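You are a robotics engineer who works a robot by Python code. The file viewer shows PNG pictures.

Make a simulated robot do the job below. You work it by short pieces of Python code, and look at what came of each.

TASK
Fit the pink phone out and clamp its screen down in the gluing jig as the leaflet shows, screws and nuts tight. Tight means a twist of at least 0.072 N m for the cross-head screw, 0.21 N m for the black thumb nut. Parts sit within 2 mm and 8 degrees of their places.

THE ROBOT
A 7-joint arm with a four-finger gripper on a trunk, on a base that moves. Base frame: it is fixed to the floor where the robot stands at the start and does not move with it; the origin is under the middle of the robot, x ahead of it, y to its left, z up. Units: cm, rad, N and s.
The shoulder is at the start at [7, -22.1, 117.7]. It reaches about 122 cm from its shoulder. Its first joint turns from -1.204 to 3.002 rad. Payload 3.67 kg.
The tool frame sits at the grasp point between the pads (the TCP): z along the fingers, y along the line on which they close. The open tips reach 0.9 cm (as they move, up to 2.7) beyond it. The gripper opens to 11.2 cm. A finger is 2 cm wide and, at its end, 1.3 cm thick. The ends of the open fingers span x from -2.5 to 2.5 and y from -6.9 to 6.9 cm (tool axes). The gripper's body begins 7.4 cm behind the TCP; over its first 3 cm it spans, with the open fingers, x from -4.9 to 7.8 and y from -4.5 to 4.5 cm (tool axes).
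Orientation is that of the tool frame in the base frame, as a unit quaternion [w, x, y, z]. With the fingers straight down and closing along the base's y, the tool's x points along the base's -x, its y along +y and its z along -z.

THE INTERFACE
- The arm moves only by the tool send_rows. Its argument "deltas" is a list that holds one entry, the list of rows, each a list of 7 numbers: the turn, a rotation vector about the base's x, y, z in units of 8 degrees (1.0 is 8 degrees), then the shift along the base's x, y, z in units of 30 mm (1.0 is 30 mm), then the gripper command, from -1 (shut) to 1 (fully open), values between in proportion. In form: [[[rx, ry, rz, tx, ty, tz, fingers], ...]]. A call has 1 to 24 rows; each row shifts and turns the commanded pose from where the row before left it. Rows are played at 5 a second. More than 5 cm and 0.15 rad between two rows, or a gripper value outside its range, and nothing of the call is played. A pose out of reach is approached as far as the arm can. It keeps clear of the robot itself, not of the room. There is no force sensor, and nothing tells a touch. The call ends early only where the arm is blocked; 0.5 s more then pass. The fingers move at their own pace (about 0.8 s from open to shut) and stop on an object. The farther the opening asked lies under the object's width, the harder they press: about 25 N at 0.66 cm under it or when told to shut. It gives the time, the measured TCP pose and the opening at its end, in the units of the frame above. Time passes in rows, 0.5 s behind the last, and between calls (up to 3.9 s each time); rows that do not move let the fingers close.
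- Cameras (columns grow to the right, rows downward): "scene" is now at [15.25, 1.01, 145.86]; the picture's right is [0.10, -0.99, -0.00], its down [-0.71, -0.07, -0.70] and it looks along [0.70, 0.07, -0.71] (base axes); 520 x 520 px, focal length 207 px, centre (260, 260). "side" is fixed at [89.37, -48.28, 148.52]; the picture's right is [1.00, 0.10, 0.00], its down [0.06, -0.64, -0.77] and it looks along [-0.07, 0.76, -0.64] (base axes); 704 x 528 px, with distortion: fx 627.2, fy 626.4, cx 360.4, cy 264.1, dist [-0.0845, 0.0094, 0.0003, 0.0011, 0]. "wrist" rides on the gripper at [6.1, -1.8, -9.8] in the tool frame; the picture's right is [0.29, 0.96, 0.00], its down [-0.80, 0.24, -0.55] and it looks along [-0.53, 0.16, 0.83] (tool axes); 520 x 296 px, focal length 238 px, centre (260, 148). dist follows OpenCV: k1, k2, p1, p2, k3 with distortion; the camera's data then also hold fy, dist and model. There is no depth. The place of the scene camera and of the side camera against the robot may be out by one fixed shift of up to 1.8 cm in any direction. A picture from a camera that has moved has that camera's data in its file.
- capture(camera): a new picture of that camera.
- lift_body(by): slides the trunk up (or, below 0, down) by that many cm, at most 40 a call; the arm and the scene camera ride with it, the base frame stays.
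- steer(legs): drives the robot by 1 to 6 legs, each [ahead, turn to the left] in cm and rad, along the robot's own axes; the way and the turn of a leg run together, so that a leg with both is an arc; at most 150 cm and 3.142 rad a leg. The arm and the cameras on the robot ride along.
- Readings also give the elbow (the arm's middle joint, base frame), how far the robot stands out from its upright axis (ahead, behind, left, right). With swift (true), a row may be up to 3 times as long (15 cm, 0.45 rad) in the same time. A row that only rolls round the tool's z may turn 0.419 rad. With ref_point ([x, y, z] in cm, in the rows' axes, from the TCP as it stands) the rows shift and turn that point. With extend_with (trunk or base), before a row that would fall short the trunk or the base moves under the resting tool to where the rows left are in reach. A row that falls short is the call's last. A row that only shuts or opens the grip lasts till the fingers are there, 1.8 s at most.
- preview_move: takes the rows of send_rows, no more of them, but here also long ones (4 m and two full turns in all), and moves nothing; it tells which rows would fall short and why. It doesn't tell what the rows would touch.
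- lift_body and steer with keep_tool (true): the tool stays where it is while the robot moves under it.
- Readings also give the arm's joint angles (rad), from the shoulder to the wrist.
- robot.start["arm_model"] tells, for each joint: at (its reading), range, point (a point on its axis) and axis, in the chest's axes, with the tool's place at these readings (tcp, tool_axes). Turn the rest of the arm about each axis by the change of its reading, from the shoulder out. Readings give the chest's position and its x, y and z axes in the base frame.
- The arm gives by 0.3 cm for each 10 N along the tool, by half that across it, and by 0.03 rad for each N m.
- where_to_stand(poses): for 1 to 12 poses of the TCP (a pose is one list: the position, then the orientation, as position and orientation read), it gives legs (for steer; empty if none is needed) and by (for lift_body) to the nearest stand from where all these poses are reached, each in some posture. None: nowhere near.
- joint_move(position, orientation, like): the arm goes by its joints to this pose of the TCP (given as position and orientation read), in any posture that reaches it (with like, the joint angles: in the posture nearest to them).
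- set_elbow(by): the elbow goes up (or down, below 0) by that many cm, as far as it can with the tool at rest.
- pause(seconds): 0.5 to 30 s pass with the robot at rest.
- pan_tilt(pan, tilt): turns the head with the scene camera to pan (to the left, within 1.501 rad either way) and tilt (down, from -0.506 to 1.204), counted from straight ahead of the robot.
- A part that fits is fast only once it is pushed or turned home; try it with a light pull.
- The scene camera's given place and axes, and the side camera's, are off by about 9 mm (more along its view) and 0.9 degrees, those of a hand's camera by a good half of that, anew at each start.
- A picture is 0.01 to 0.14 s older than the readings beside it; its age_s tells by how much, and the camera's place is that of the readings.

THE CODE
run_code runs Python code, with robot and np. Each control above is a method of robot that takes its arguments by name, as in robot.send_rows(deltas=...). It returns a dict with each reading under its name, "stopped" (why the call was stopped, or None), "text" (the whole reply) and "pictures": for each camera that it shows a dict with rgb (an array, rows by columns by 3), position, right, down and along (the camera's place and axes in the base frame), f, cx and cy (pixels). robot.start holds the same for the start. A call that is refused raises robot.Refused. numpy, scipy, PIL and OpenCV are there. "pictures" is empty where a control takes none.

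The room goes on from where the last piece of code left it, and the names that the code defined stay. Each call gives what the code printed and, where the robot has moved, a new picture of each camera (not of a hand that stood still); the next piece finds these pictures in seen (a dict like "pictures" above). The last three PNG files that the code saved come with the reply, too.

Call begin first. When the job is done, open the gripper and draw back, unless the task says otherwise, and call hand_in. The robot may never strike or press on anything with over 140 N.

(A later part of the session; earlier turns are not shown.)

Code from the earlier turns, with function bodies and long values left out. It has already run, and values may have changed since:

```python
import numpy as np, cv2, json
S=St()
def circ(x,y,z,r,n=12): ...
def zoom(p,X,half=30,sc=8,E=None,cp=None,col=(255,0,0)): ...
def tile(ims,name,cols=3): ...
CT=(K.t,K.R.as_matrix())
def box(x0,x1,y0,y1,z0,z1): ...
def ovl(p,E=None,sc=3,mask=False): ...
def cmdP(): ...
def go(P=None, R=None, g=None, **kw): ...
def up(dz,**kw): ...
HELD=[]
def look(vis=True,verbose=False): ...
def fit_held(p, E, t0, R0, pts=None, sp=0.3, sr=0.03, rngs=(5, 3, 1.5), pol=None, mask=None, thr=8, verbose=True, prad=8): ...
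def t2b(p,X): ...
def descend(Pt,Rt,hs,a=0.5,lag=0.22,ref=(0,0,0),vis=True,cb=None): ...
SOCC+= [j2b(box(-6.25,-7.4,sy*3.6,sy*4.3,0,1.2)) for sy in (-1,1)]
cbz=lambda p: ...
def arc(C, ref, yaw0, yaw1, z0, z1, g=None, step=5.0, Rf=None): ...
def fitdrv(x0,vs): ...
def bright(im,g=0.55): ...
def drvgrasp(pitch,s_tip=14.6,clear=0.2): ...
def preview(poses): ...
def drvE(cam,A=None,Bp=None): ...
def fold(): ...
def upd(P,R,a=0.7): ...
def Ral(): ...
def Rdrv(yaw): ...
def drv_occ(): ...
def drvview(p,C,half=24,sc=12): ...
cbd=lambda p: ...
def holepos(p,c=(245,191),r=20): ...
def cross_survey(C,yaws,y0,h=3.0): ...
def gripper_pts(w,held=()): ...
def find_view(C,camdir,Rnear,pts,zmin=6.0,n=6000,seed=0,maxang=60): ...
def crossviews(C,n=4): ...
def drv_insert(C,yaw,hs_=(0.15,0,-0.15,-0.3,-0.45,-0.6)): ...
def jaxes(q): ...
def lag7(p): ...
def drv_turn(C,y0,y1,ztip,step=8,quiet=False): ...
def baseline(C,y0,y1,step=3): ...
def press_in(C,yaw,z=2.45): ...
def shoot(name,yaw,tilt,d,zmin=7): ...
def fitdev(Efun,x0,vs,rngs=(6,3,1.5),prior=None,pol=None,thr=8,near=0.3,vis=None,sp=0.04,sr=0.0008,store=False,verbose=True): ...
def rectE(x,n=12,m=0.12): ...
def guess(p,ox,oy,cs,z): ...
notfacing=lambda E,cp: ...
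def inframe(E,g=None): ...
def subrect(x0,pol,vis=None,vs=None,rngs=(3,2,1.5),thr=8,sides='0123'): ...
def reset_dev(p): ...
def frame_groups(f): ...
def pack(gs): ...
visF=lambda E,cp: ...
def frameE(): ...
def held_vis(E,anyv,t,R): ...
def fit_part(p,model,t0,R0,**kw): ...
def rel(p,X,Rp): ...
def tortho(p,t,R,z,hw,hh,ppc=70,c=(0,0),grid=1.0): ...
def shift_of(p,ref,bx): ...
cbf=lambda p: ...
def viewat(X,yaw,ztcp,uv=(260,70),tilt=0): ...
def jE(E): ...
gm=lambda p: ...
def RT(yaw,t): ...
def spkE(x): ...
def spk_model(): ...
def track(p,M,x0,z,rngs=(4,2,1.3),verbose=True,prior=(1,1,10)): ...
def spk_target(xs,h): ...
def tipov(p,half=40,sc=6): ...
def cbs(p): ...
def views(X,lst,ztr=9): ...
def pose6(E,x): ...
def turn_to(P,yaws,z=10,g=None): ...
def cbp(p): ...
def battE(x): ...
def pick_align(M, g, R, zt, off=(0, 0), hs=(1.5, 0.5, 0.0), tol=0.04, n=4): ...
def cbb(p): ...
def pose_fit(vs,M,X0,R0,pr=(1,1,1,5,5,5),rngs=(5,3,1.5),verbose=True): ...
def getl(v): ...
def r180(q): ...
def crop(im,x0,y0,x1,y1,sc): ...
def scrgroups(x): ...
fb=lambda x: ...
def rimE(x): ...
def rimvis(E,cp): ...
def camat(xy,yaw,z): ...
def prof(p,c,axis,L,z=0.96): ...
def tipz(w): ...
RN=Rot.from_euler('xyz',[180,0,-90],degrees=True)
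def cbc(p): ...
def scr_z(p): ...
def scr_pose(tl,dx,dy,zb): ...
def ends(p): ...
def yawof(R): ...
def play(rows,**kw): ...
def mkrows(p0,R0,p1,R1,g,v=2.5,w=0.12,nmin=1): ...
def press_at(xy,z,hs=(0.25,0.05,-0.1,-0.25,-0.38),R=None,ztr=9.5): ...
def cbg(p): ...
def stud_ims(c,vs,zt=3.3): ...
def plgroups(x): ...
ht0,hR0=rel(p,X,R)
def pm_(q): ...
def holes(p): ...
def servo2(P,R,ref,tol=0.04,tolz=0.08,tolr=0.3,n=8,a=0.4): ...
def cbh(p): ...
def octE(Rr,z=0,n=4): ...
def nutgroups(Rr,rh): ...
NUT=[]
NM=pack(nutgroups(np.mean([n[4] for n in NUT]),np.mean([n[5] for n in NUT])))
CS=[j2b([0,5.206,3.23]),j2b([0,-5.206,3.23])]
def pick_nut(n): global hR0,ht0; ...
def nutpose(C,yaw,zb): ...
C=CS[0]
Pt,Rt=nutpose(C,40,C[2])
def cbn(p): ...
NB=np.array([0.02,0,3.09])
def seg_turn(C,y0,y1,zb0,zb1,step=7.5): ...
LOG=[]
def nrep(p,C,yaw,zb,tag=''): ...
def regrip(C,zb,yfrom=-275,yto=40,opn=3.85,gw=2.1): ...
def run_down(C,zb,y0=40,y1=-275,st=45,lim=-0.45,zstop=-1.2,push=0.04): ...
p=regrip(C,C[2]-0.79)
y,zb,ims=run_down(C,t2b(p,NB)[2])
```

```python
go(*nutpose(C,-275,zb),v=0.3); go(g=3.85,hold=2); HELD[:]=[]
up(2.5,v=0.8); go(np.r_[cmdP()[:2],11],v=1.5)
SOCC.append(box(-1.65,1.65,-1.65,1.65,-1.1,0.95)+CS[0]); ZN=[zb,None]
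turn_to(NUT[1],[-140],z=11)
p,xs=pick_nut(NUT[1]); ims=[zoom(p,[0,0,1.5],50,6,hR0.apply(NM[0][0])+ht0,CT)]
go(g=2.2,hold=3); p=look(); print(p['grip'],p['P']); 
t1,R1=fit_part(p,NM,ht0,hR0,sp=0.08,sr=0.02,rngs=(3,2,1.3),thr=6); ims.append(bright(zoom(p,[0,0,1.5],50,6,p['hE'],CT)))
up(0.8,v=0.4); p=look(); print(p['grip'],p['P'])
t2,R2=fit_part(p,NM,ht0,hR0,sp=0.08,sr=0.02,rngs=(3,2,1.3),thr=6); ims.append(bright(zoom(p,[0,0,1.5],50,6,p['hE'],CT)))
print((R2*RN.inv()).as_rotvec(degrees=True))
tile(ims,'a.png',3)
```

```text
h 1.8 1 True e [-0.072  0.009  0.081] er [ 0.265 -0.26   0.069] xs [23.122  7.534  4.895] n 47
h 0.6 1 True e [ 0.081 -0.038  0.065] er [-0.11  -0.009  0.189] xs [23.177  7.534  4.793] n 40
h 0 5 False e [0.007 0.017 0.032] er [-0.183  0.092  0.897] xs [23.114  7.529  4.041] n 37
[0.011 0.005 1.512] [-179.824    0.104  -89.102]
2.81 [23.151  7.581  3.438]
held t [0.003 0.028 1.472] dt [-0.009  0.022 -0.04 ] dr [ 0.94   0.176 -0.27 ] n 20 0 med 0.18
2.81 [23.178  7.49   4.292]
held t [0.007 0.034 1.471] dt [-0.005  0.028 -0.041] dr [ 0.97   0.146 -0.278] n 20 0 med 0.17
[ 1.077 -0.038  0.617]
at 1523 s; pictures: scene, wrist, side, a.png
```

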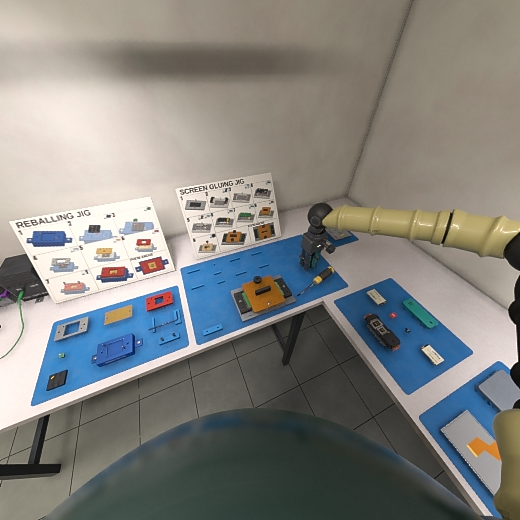

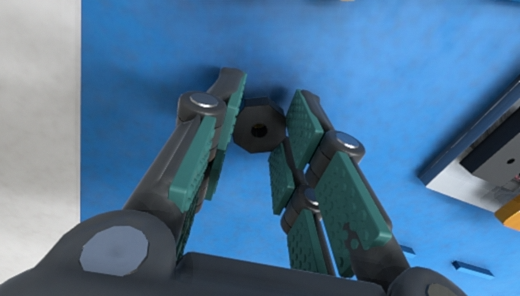

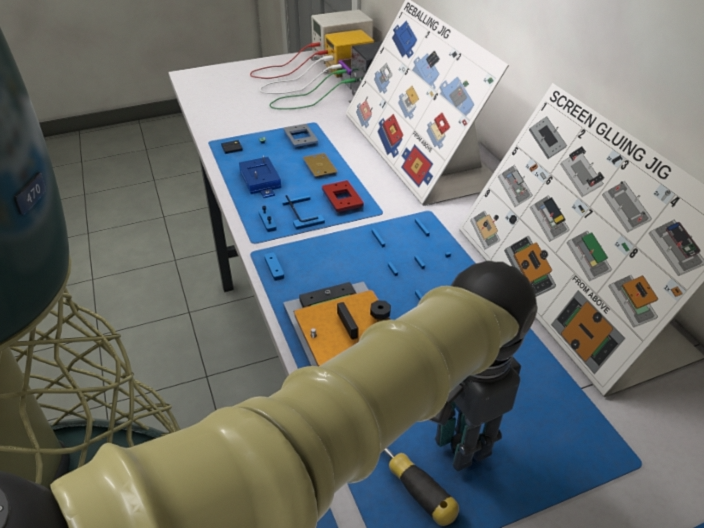

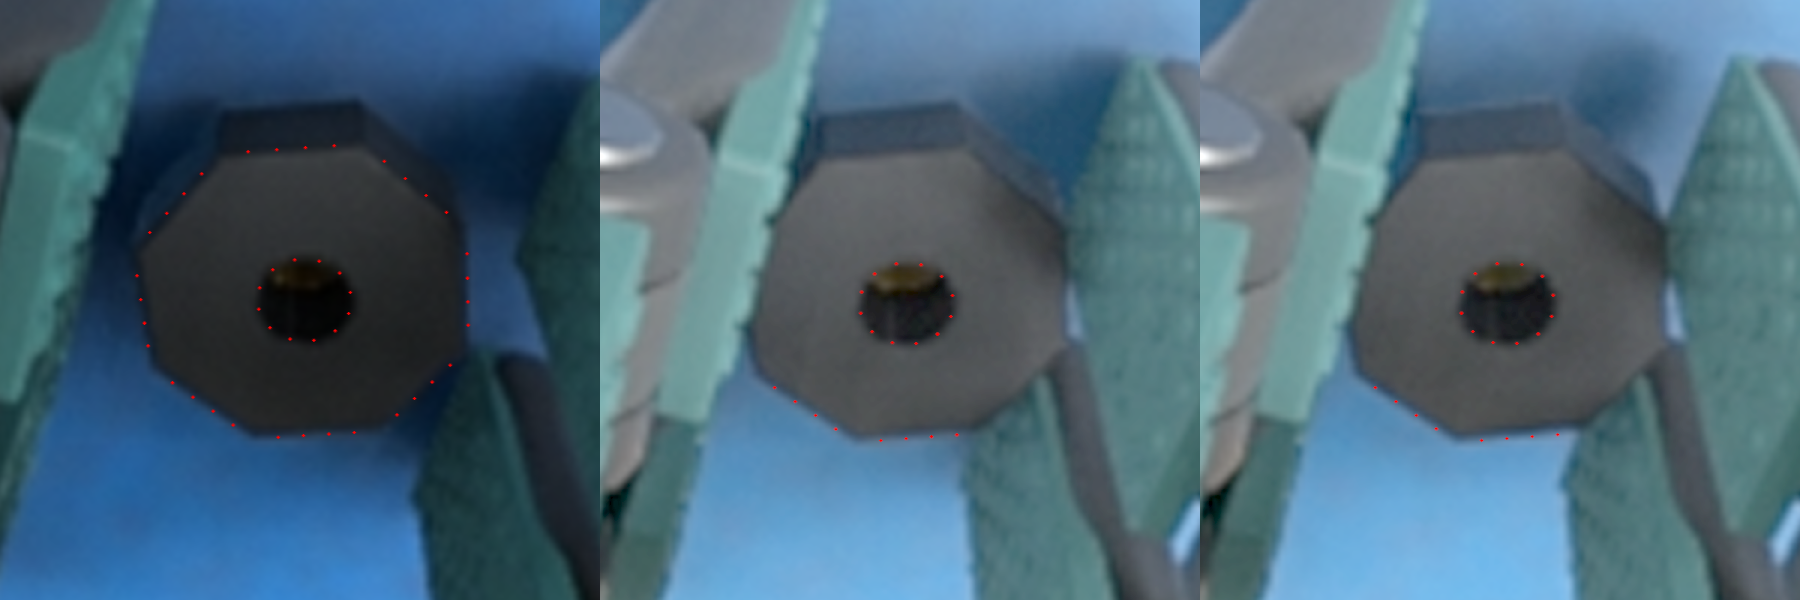

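```python
NB=np.array([0.0,0,3.12]); pref=p
HELD[:]=[box(-1.7,1.7,-1.7,1.7,1.35,3.15)]
C=CS[1]; Pt,Rt=nutpose(C,40,C[2])
go(np.r_[cmdP()[:2],11],v=1.5); go(np.r_[Pt[:2],11],Rt,v=2); p=look(); upd(p['P'],p['R'])
go(Pt+[0,0,1.0],Rt,v=1.0); p=look(); upd(p['P'],p['R'])
p=servo2(Pt+[0,0,0.2],Rt,ref=NB,tol=0.04,tolr=0.3,n=10)
ims=[]; cbn(p)
p=descend(Pt,Rt,[0.0,-0.15,-0.3,-0.45,-0.58,-0.7,-0.8,-0.9],ref=NB,a=0.3,lag=0.19,cb=cbn)
tile(ims,'a.png',5); tile([ovl(p,p['used'],3)],'b.png',1)
```

```text
servo2 9 False e [-0.003  0.062  0.127] er [ 0.27  -0.001  0.145] n 113
    nut bottom [-0.003  0.062  0.327] shift (array([-0.25,  0.  ]), 0.88) lag7 [-0.249 -0.121 -0.083]
h 0.00 e [-0.019 -0.037  0.201] er [0.22  0.061 0.139] n 107 g 2.81
    nut bottom [-0.019 -0.037  0.201] shift (array([-0.25,  0.  ]), 0.88) lag7 [-0.175 -0.154 -0.096]
lag
at 1535 s; pictures: scene, wrist, side, a.png, b.png
```

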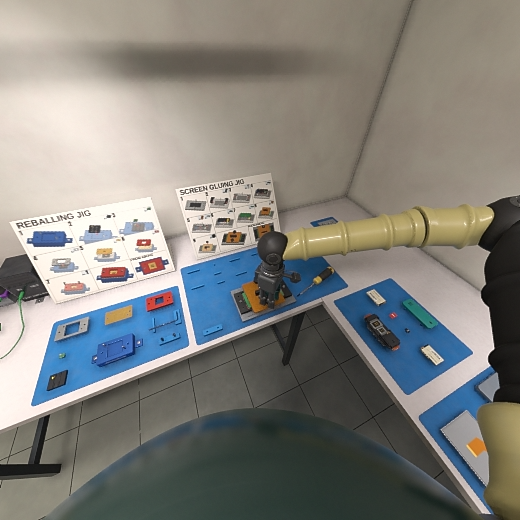

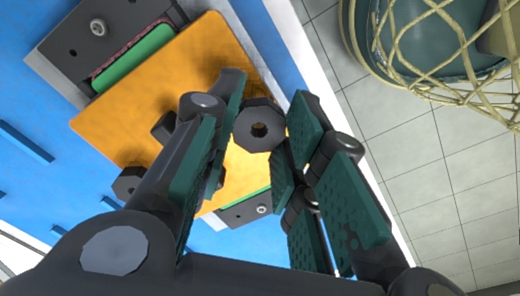

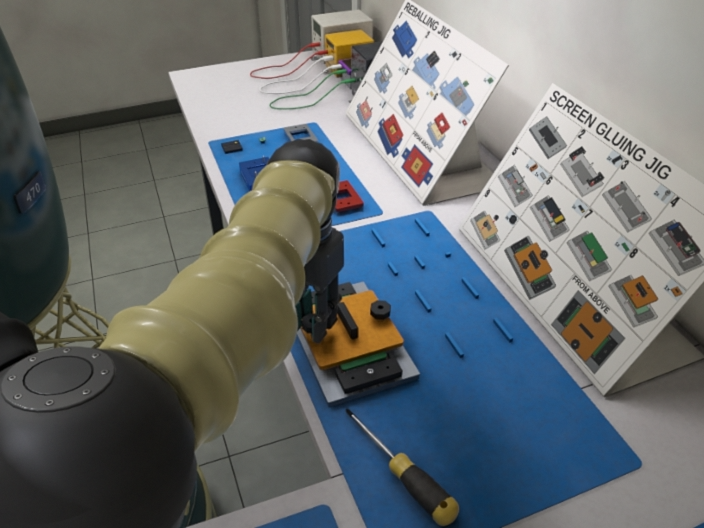

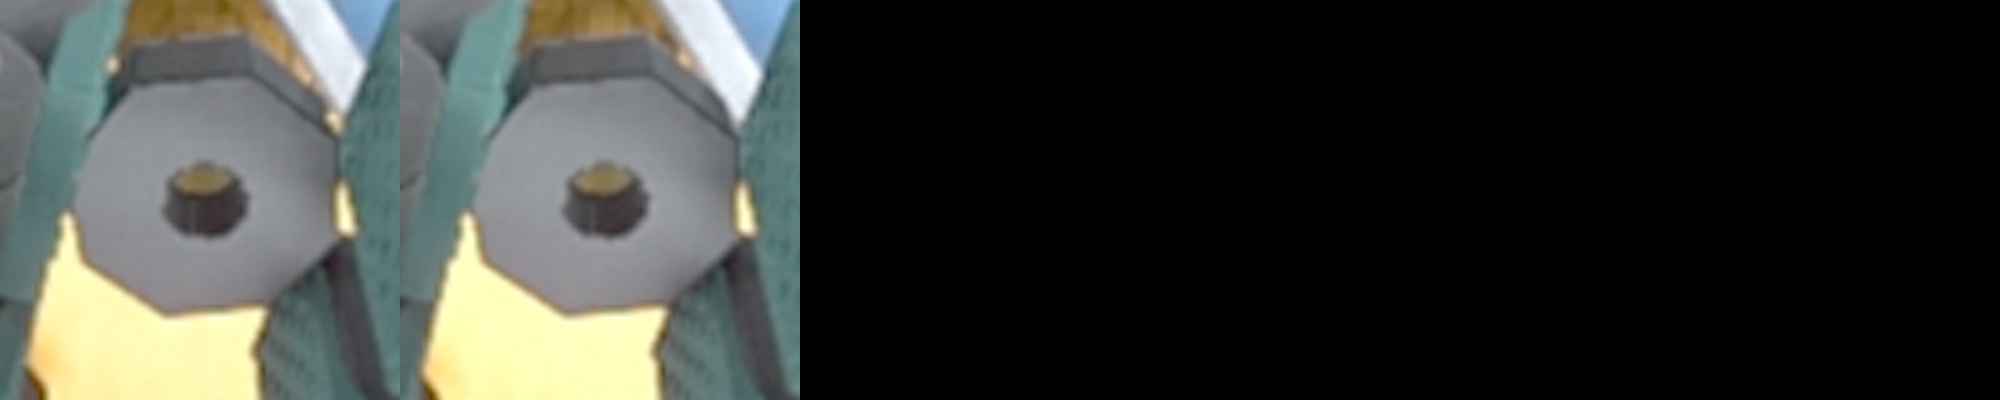

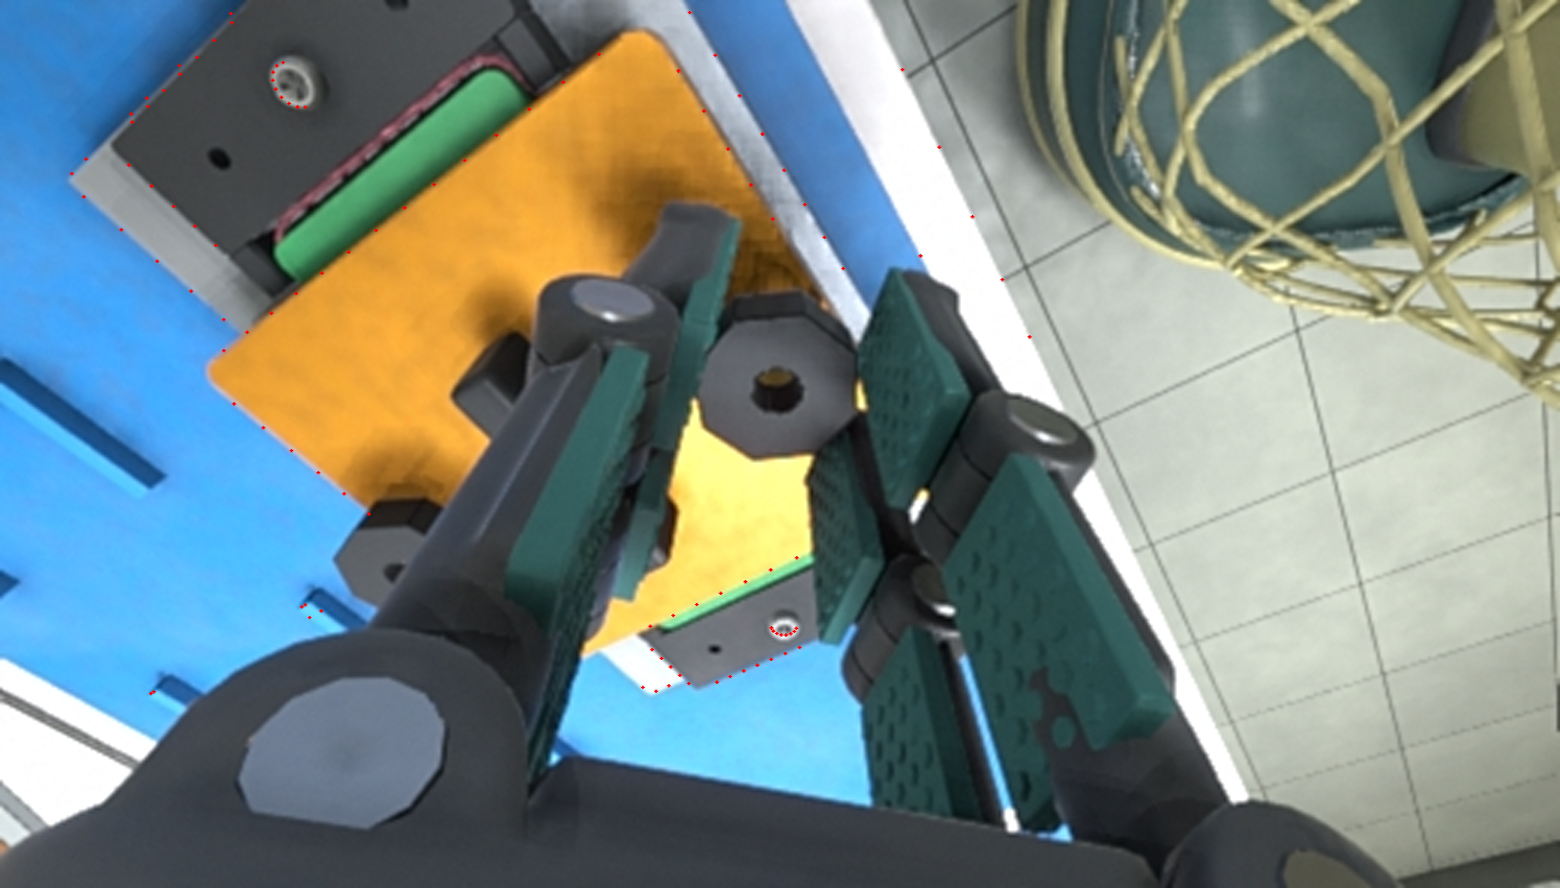

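```python
S.off[2]+=0.12; ims=[]
p=descend(Pt,Rt,[0.03,-0.12,-0.28,-0.44,-0.58,-0.7,-0.8,-0.9],ref=NB,a=0.3,lag=0.2,cb=cbn)
tile(ims,'a.png',5)
```

```text
h 0.03 e [ 0.013 -0.05   0.036] er [0.226 0.053 0.154] n 110 g 2.81
    nut bottom [ 0.013 -0.05   0.066] shift (array([-0.25,  0.  ]), 0.88) lag7 [-0.185 -0.149 -0.108]
h -0.12 e [-0.035  0.005  0.054] er [0.221 0.021 0.123] n 106 g 2.81
    nut bottom [-0.035  0.005 -0.066] shift (array([-0.25,  0.  ]), 0.88) lag7 [-0.195 -0.119 -0.074]
h -0.28 e [ 0.   -0.    0.11] er [0.193 0.045 0.12 ] n 108 g 2.81
    nut bottom [ 0.   -0.   -0.17] shift (array([-0.25,  0.  ]), 0.88) lag7 [-0.157 -0.128 -0.08 ]
h -0.44 e [-0.032  0.021  0.053] er [ 0.177 -0.022  0.104] n 106 g 2.81
    nut bottom [-0.032  0.021 -0.387] shift (array([-0.25,  1.  ]), 0.76) lag7 [-0.173 -0.06  -0.06 ]
h -0.58 e [-0.031 -0.014  0.065] er [0.218 0.054 0.104] n 100 g 2.81
    nut bottom [-0.031 -0.014 -0.515] shift (array([ 0.  , -0.25]), 0.91) lag7 [-0.176 -0.147 -0.059]
h -0.70 e [-0.039 -0.003  0.103] er [0.158 0.122 0.139] n 102 g 2.81
    nut bottom [-0.039 -0.003 -0.597] shift (array([-0.75, -0.25]), 0.88) lag7 [-0.089 -0.18  -0.116]
h -0.80 e [-0.032 -0.007  0.196] er [0.213 0.226 0.184] n 104 g 2.77
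    nut bottom [-0.032 -0.007 -0.604] shift (array([-0.75, -0.25]), 0.88) lag7 [-0.091 -0.298 -0.161]
h -0.90 e [-0.035 -0.006  0.299] er [0.221 0.229 0.18 ] n 105 g 2.77
    nut bottom [-0.035 -0.006 -0.601] shift (array([-0.75, -0.25]), 0.88) lag7 [-0.097 -0.304 -0.155]
lag
at 1539 s; pictures: scene, wrist, side, a.png
```

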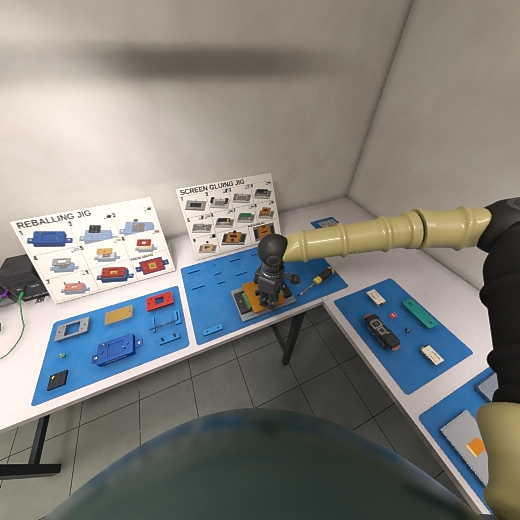

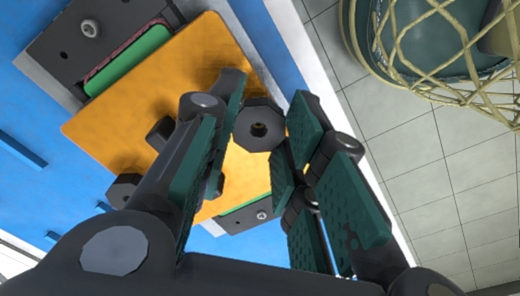

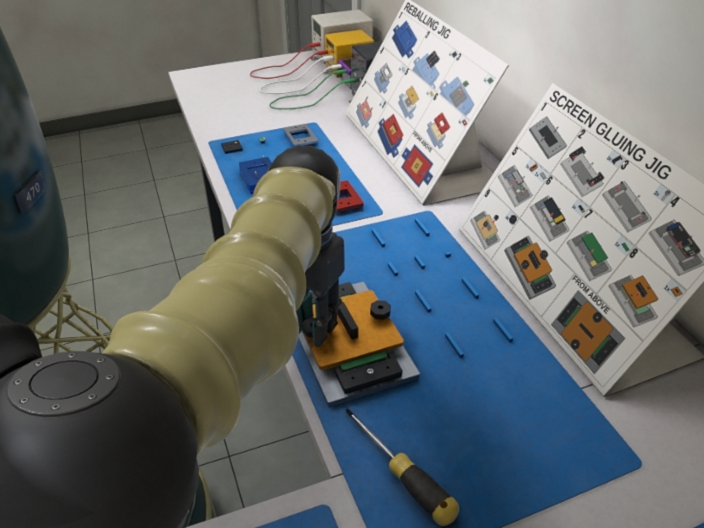

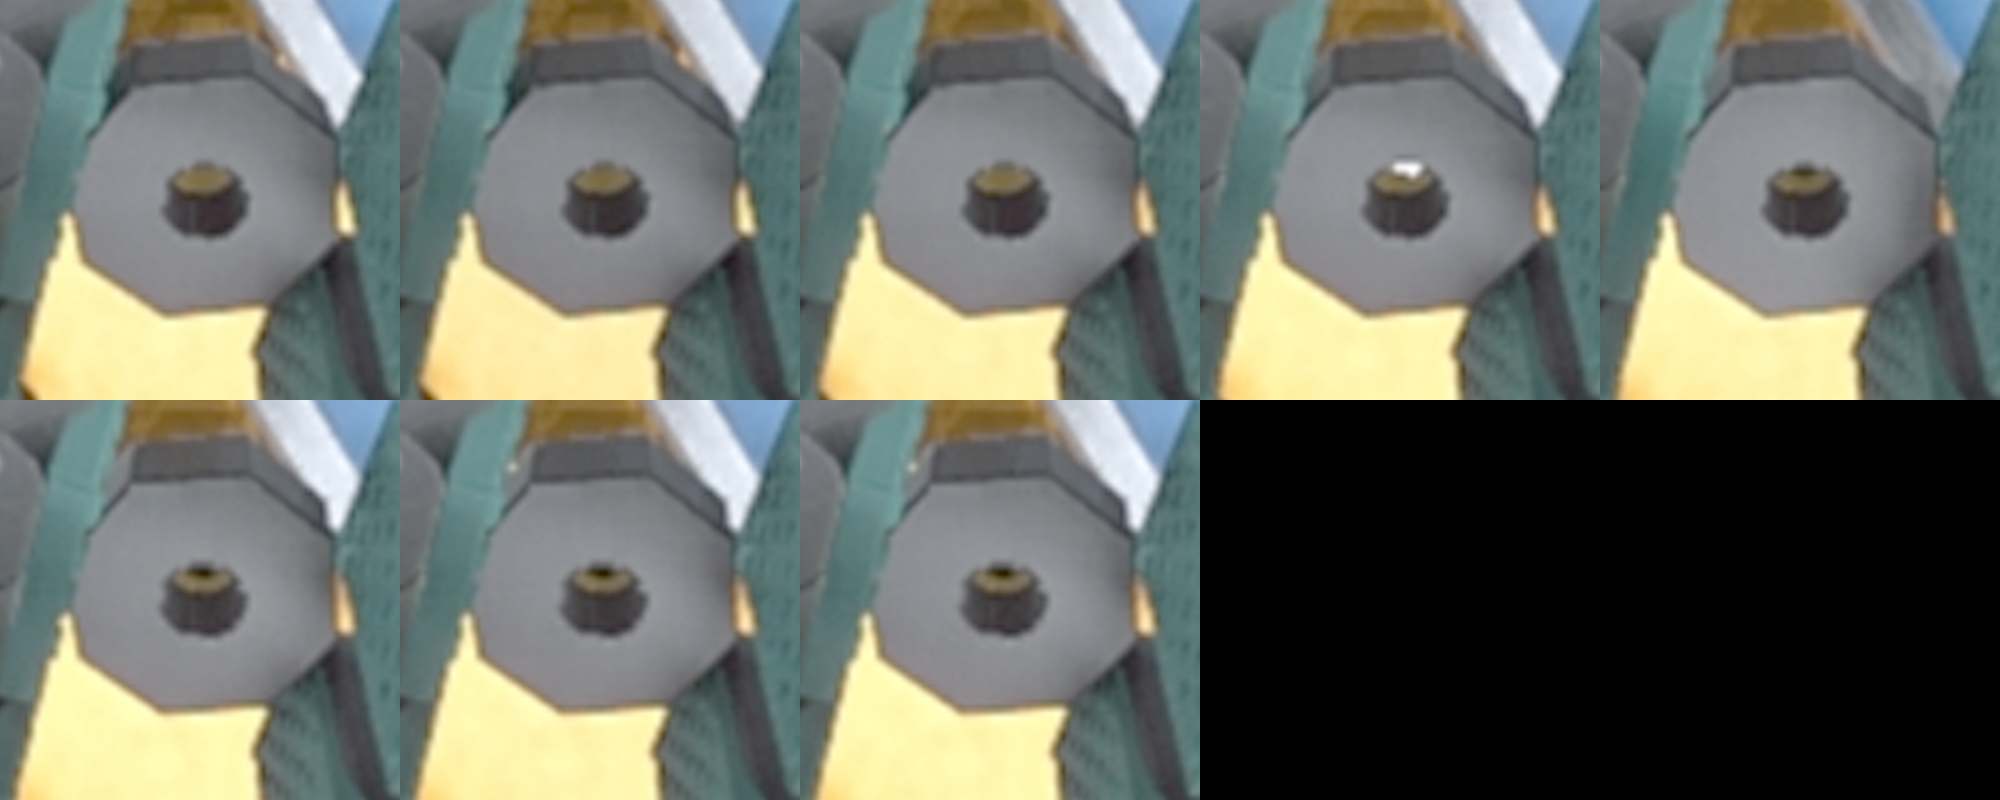

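```python
S.off[2]+=0.05
zb=C[2]-0.60; go(*nutpose(C,40,zb-0.1),v=0.4)
y,zb,ims=run_down(C,zb,push=0.1,lim=-0.7)
go(*nutpose(C,y,zb+0.17),v=0.3); p=look(); e,l=nrep(p,C,y,zb+0.17,'pull')
if e[2]<zb-C[2]+0.06 and y==-275:
    p=regrip(C,zb); y,zb,ims2=run_down(C,t2b(p,NB)[2],lim=-0.55); ims+=ims2
tile(ims,'a.png',5)
```

```text
yaw -5 xy [-0.023  0.012] z -0.612 cmd -0.717 lag7 [ 0.061  0.144 -0.113] g 2.77 n 98
 yaw -50 xy [-0.022  0.023] z -0.641 cmd -0.735 lag7 [ 0.31  -0.112 -0.245] g 2.77 n 100
 yaw -95 xy [-0.01   0.006] z -0.636 cmd -0.752 lag7 [ 0.264 -0.175 -0.315] g 2.77 n 66
 yaw -140 xy [-0.022 -0.014] z -0.651 cmd -0.770 lag7 [ 0.127 -0.188 -0.011] g 2.77 n 54
 yaw -185 xy [ 0.006 -0.007] z -0.668 cmd -0.787 lag7 [-0.042 -0.106 -0.036] g 2.77 n 74
 yaw -230 xy [ 0.003 -0.019] z -0.664 cmd -0.805 lag7 [ 0.091 -0.026  0.099] g 2.77 n 68
 yaw -275 xy [0.009 0.004] z -0.706 cmd -0.822 lag7 [-0.027 -0.137  0.034] g 2.77 n 55
pull yaw -275 xy [ 0.008 -0.001] z -0.689 cmd -0.536 lag7 [ 0.004 -0.119  0.034] g 2.77 n 56
servo2 2 True e [0.046 0.018 0.017] er [0.068 0.116 0.249] n 108
grip yaw 40 xy [-0.019 -0.043] z -0.692 cmd -0.706 lag7 [-0.059 -0.359 -0.251] g 2.78 n 92
 yaw -5 xy [-0.038 -0.024] z -0.715 cmd -0.750 lag7 [-0.087 -0.061 -0.116] g 2.78 n 98
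 yaw -50 xy [-0.048  0.008] z -0.742 cmd -0.767 lag7 [-0.029 -0.059 -0.33 ] g 2.78 n 100
 yaw -95 xy [-0.045  0.012] z -0.726 cmd -0.785 lag7 [-0.058  0.116 -0.022] g 2.78 n 66
 yaw -140 xy [-0.028  0.035] z -0.730 cmd -0.802 lag7 [ 0.018  0.012 -0.083] g 2.78 n 54
 yaw -185 xy [0.002 0.027] z -0.760 cmd -0.820 lag7 [ 0.061  0.178 -0.327] g 2.78 n 74
 yaw -230 xy [0.02  0.007] z -0.759 cmd -0.837 lag7 [ 0.054  0.138 -0.084] g 2.78 n 69
 yaw -275 xy [0.021 0.003] z -0.825 cmd -0.855 lag7 [-0.004  0.019 -0.306] g 2.78 n 56
at 1576 s; pictures: scene, wrist, side, a.png
```

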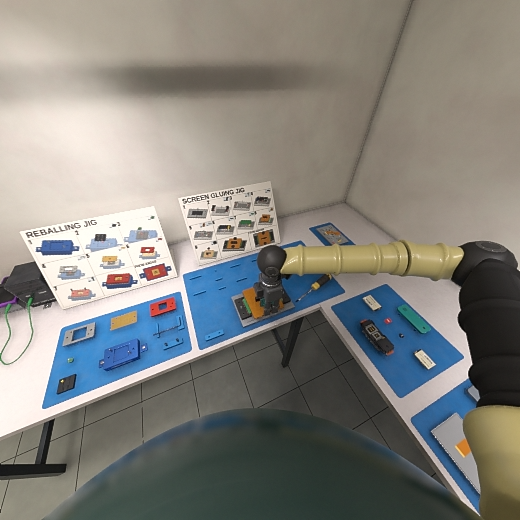

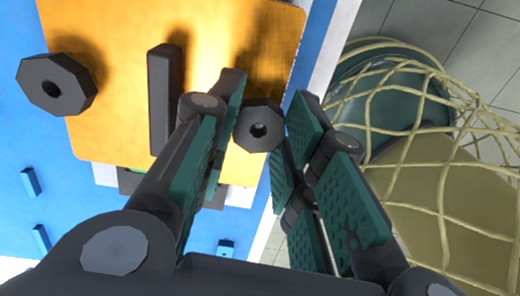

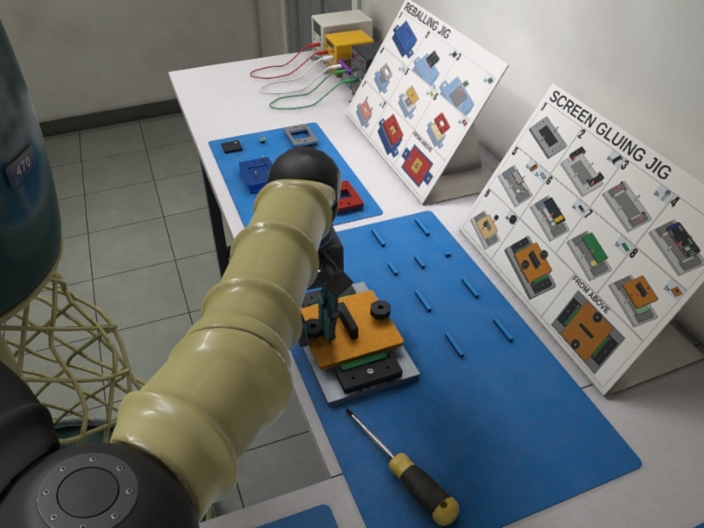

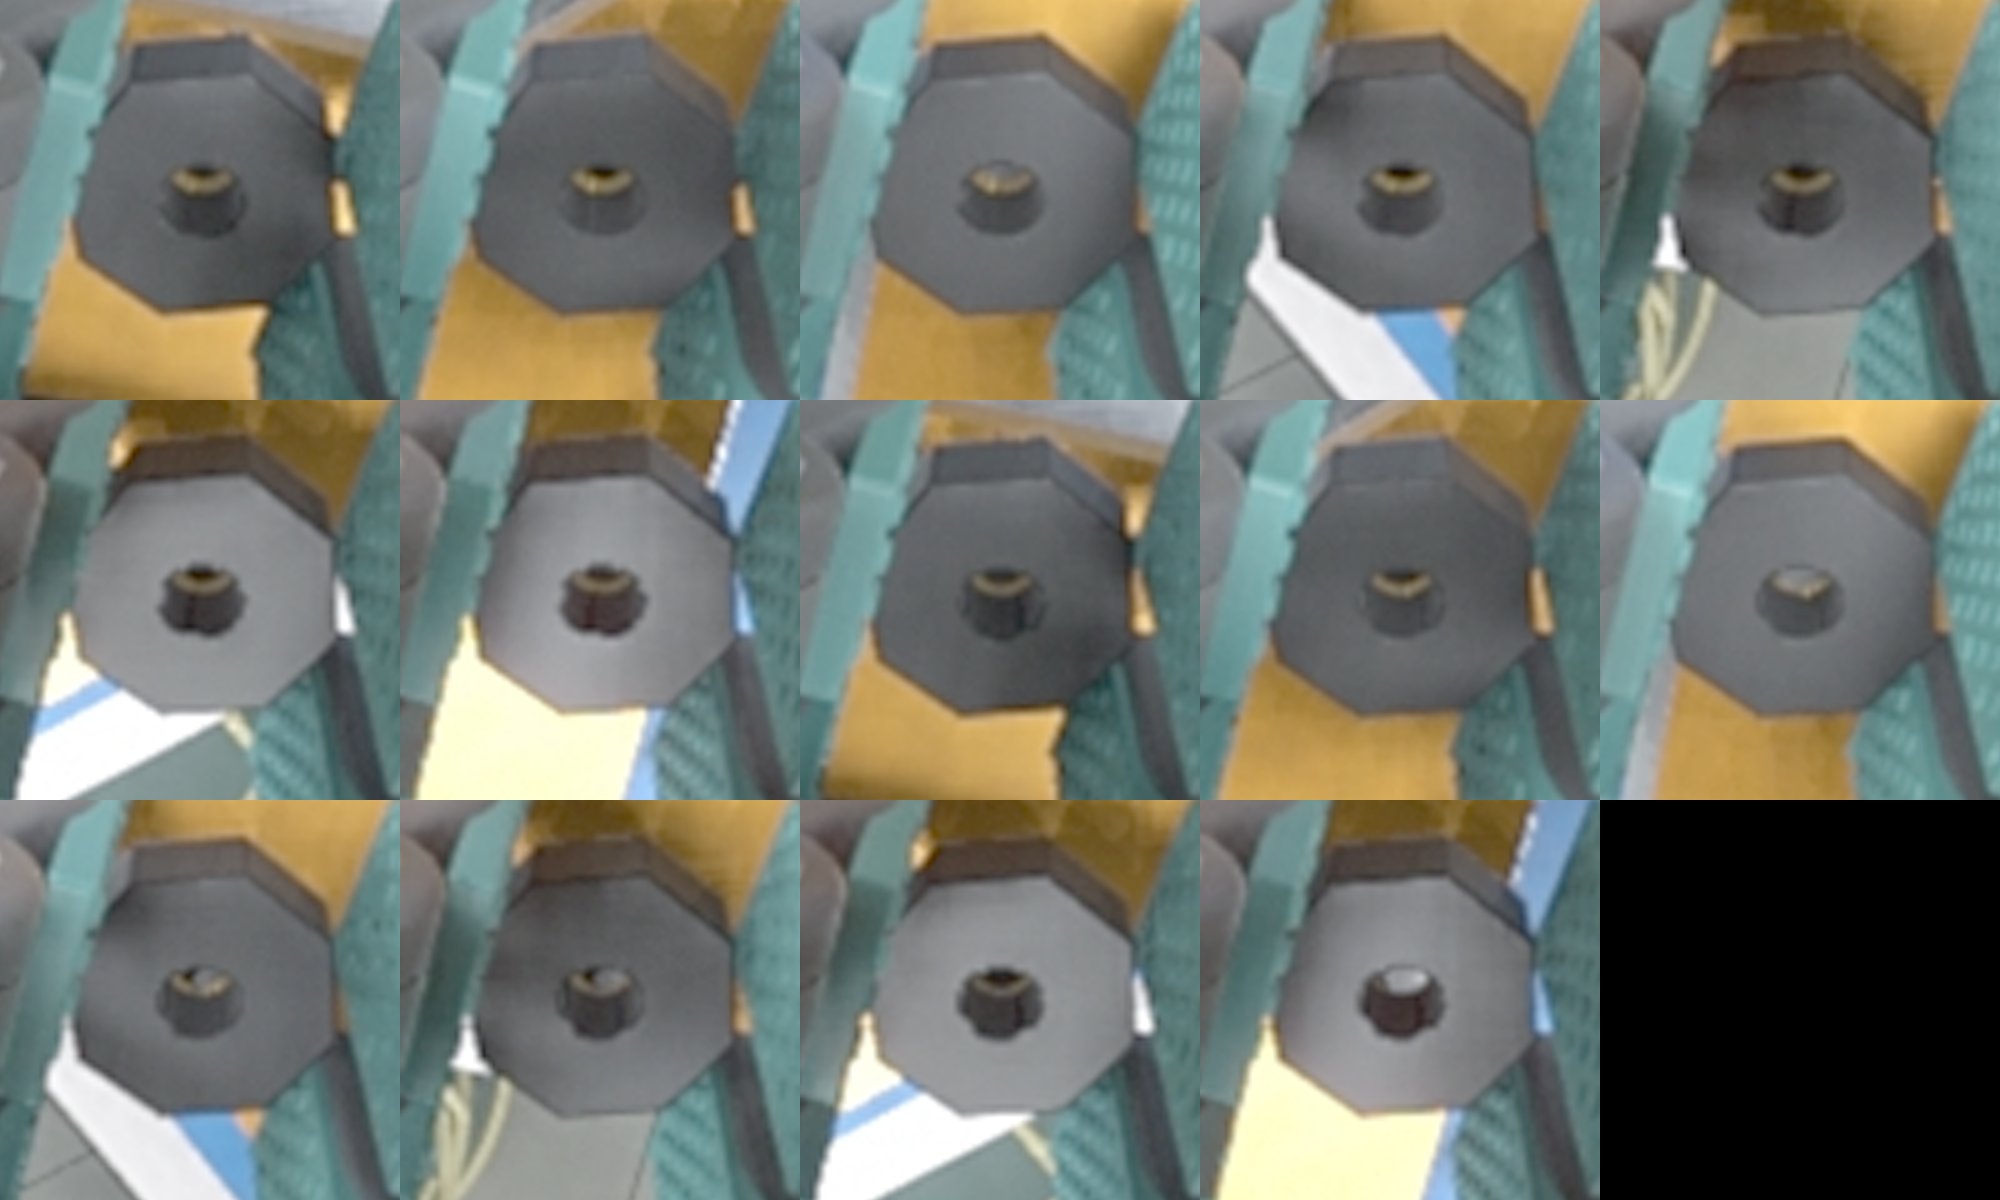

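```python
print(S.last['text'][:700])
NB=np.array([-0.015,0,3.12]); ZN=[CS[0][2]-0.86,CS[1][2]-0.83]; TURN=[630,630]; YN=[-275,-275]; CUR={'k':1,'yaw':-275}
SOCC.append(box(-1.65,1.65,-1.65,1.65,-1.1,0.95)+CS[1])
def release():
    k=CUR['k']; go(*nutpose(CS[k],CUR['yaw'],ZN[k]),v=0.3); go(g=3.85,hold=2)
def take(k,ystart,gw=2.1):
    # ystart is moved to the nearest angle at which two corners lie in the finger gaps
    C=CS[k]; y=YN[k]+45*np.round((ystart-YN[k])/45)
    if y>42: y-=45
    release(); ys=np.linspace(CUR['yaw'],y,4)
    if k!=CUR['k']:
        go(*nutpose(CS[CUR['k']],CUR['yaw'],CS[0][2]+1.2),v=0.8)
        for t,yy in zip((1/3,2/3,1),ys[1:]): go(*nutpose(CS[CUR['k']]+t*(C-CS[CUR['k']]),yy,C[2]+1.2),w=0.14)
        P,R=nutpose(C,y,C[2]+0.6); p=servo2(P,R,ref=NB,tol=0.12,tolz=0.2,tolr=0.5,n=4,a=0.7)
    else:
        for a,b in zip(ys[:-1],ys[1:]):
            if abs(a-b)<1: continue
            seg_turn(C,a,b,ZN[k],ZN[k],step=8); p=look(); S.off+=0.5*(t2b(p,NB)-np.r_[C[:2],ZN[k]])
    P,R=nutpose(C,y,ZN[k]); p=servo2(P,R,ref=NB,tol=0.055,tolz=0.055,tolr=0.35,n=8)
    CUR.update(k=k,yaw=y); pre=p
    go(g=gw,hold=3); p=look(); nrep(p,C,y,ZN[k],'grip%d'%k); return pre,p
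def inhand(p):
    # nut's turn against the hand (deg, + = it lags a clockwise turn)
    cp=CT; E=octE(1.6,0,6); keep=np.ones(len(E[0]),bool)
    t0=np.array([0,0,1.47]); E2,pol,anyv=pack([(E,[.58,.58,.58],'away'),(circ(0,0,0,0.425,12),[.58,.58,.58],'any')])
    v=held_vis(E2,anyv,t0,RN); t,R=fit_held(p,(E2[0][v],E2[1][v]),t0,RN,sp=0.08,sr=0.05,rngs=(3,2,1.3),pol=None,thr=6,verbose=False)
    return t,-(R*RN.inv()).as_rotvec(degrees=True)[2]
def spin(deg,st=45,lim=-0.55,push=0.05):
    k=CUR['k']; C=CS[k]; y=CUR['yaw']; ims=[]; y1=y-deg
    while y>y1+0.01:
        yn=max(y-st,y1); dz=0.125*(y-yn)/360
        seg_turn(C,y,yn,ZN[k]-push,ZN[k]-push-dz,step=min(7.5,st)); ZN[k]-=dz; TURN[k]+=y-yn; y=yn; CUR['yaw']=y; YN[k]=y
        p=look(); e,l=nrep(p,C,y,ZN[k]-push,'n%d T%d'%(k,TURN[k])); ims.append(bright(zoom(p,[0,0,1.5],40,5,None,CT)))
        if l[2]<lim or p['grip']>2.86: print('halt'); return True,ims
    return False,ims
take(1,40); h,ims=spin(180,st=22.5)
if not h:
    take(0,40); h,i2=spin(180,st=22.5); ims+=i2
tile(ims,'a.png',5)
```

```text
clock: 1575.6
position: [78.11, 14.61, 86.93]
orientation: [-0.001, 0.832, -0.554, 0.0]
grip_width: 2.78
joint angles: [1.445, 0.55, 1.436, 2.122, 1.374, 1.459, 2.737]
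elbow: [74.36, -33.15, 115.4]
joints allow a turn about the tool's z of: [0.175, -5.76]
trunk travel left (down, up): [-65.8, 18.2]
robot x, y, heading: [22.52, 14.76, -0.027]
stands out: [62.7, 28.0, 30.0, 54.2]
chest position: [22.84, 14.57, 121.58]
chest axes: [[0.9996, -0.0284, -0.0002], [0.0284, 0.9996, 0.0005], [0.0002, -0.0005, 1.0]]
head pan, tilt: [0.101, 0.791]
servo2 6 True e [-0.028  0.02  -0.04 ] er [-0.194 -0.048 -0.349] n 106
grip1 yaw 40 xy [-0.036 -0.019] z -0.866 cmd -0.830 lag7 [0.132 0.05  0.311] g 2.77 n 95
n1 T652 yaw 18 xy [-0.036 -0.003] z -0.885 cmd -0.888 lag7 [0.129 0.104 0.087] g 2.77 n 105
n1 T675 yaw -5 xy [-0.022  0.003] z -0.888 cmd -0.896 lag7 [0.093 0.025 0.159] g 2.77 n 98
n1 T697 yaw -28 xy [-0.029  0.004] z -0.879 cmd -0.903 lag7 [0.132 0.034 0.353] g 2.77 n 90
n1 T720 yaw -50 xy [-0.027  0.031] z -0.904 cmd -0.911 lag7 [ 0.098 -0.043 -0.022] g 2.77 n 102
n1 T742 yaw -72 xy [-0.023  0.018] z -0.889 cmd -0.919 lag7 [ 0.012 -0.099  0.281] g 2.77 n 127
n1 T765 yaw -95 xy [-0.009  0.012] z -0.900 cmd -0.927 lag7 [-0.016 -0.167  0.258] g 2.77 n 66
n1 T787 yaw -118 xy [-0.032  0.017] z -0.909 cmd -0.935 lag7 [-0.147 -0.157  0.038] g 2.77 n 42
n1 T810 yaw -140 xy [ 0.    -0.008] z -0.941 cmd -0.942 lag7 [-0.223 -0.097  0.202] g 2.77 n 54
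servo2 1 True e [-0.063 -0.015 -0.076] er [ 0.01   0.193 -0.229] n 77
servo2 3 True e [-0.007 -0.011  0.023] er [-0.091  0.219 -0.253] n 72
grip0 yaw 40 xy [-0.042  0.044] z -0.835 cmd -0.860 lag7 [-0.069 -0.291  0.28 ] g 2.79 n 81
n0 T652 yaw 18 xy [-0.026  0.056] z -0.853 cmd -0.918 lag7 [-0.214 -0.329 -0.112] g 2.79 n 84
n0 T675 yaw -5 xy [-0.01  0.06] z -0.848 cmd -0.926 lag7 [-0.259 -0.219 -0.08 ] g 2.79 n 83
n0 T697 yaw -28 xy [-0.002  0.048] z -0.858 cmd -0.933 lag7 [-0.101 -0.017 -0.05 ] g 2.79 n 69
n0 T720 yaw -50 xy [0.018 0.043] z -0.866 cmd -0.941 lag7 [-0.119  0.02  -0.093] g 2.79 n 68
n0 T742 yaw -72 xy [0.039 0.026] z -0.881 cmd -0.949 lag7 [-0.123  0.016  0.167] g 2.79 n 86
n0 T765 yaw -95 xy [0.045 0.006] z -0.888 cmd -0.957 lag7 [-0.017 -0.033  0.227] g 2.79 n 91
n0 T787 yaw -118 xy [ 0.049 -0.007] z -0.916 cmd -0.965 lag7 [-0.07   0.013  0.266] g 2.79 n 86
n0 T810 yaw -140 xy [ 0.038 -0.042] z -0.918 cmd -0.972 lag7 [-0.113  0.131  0.269] g 2.79 n 96
at 1619 s; pictures: scene, wrist, side, a.png
```

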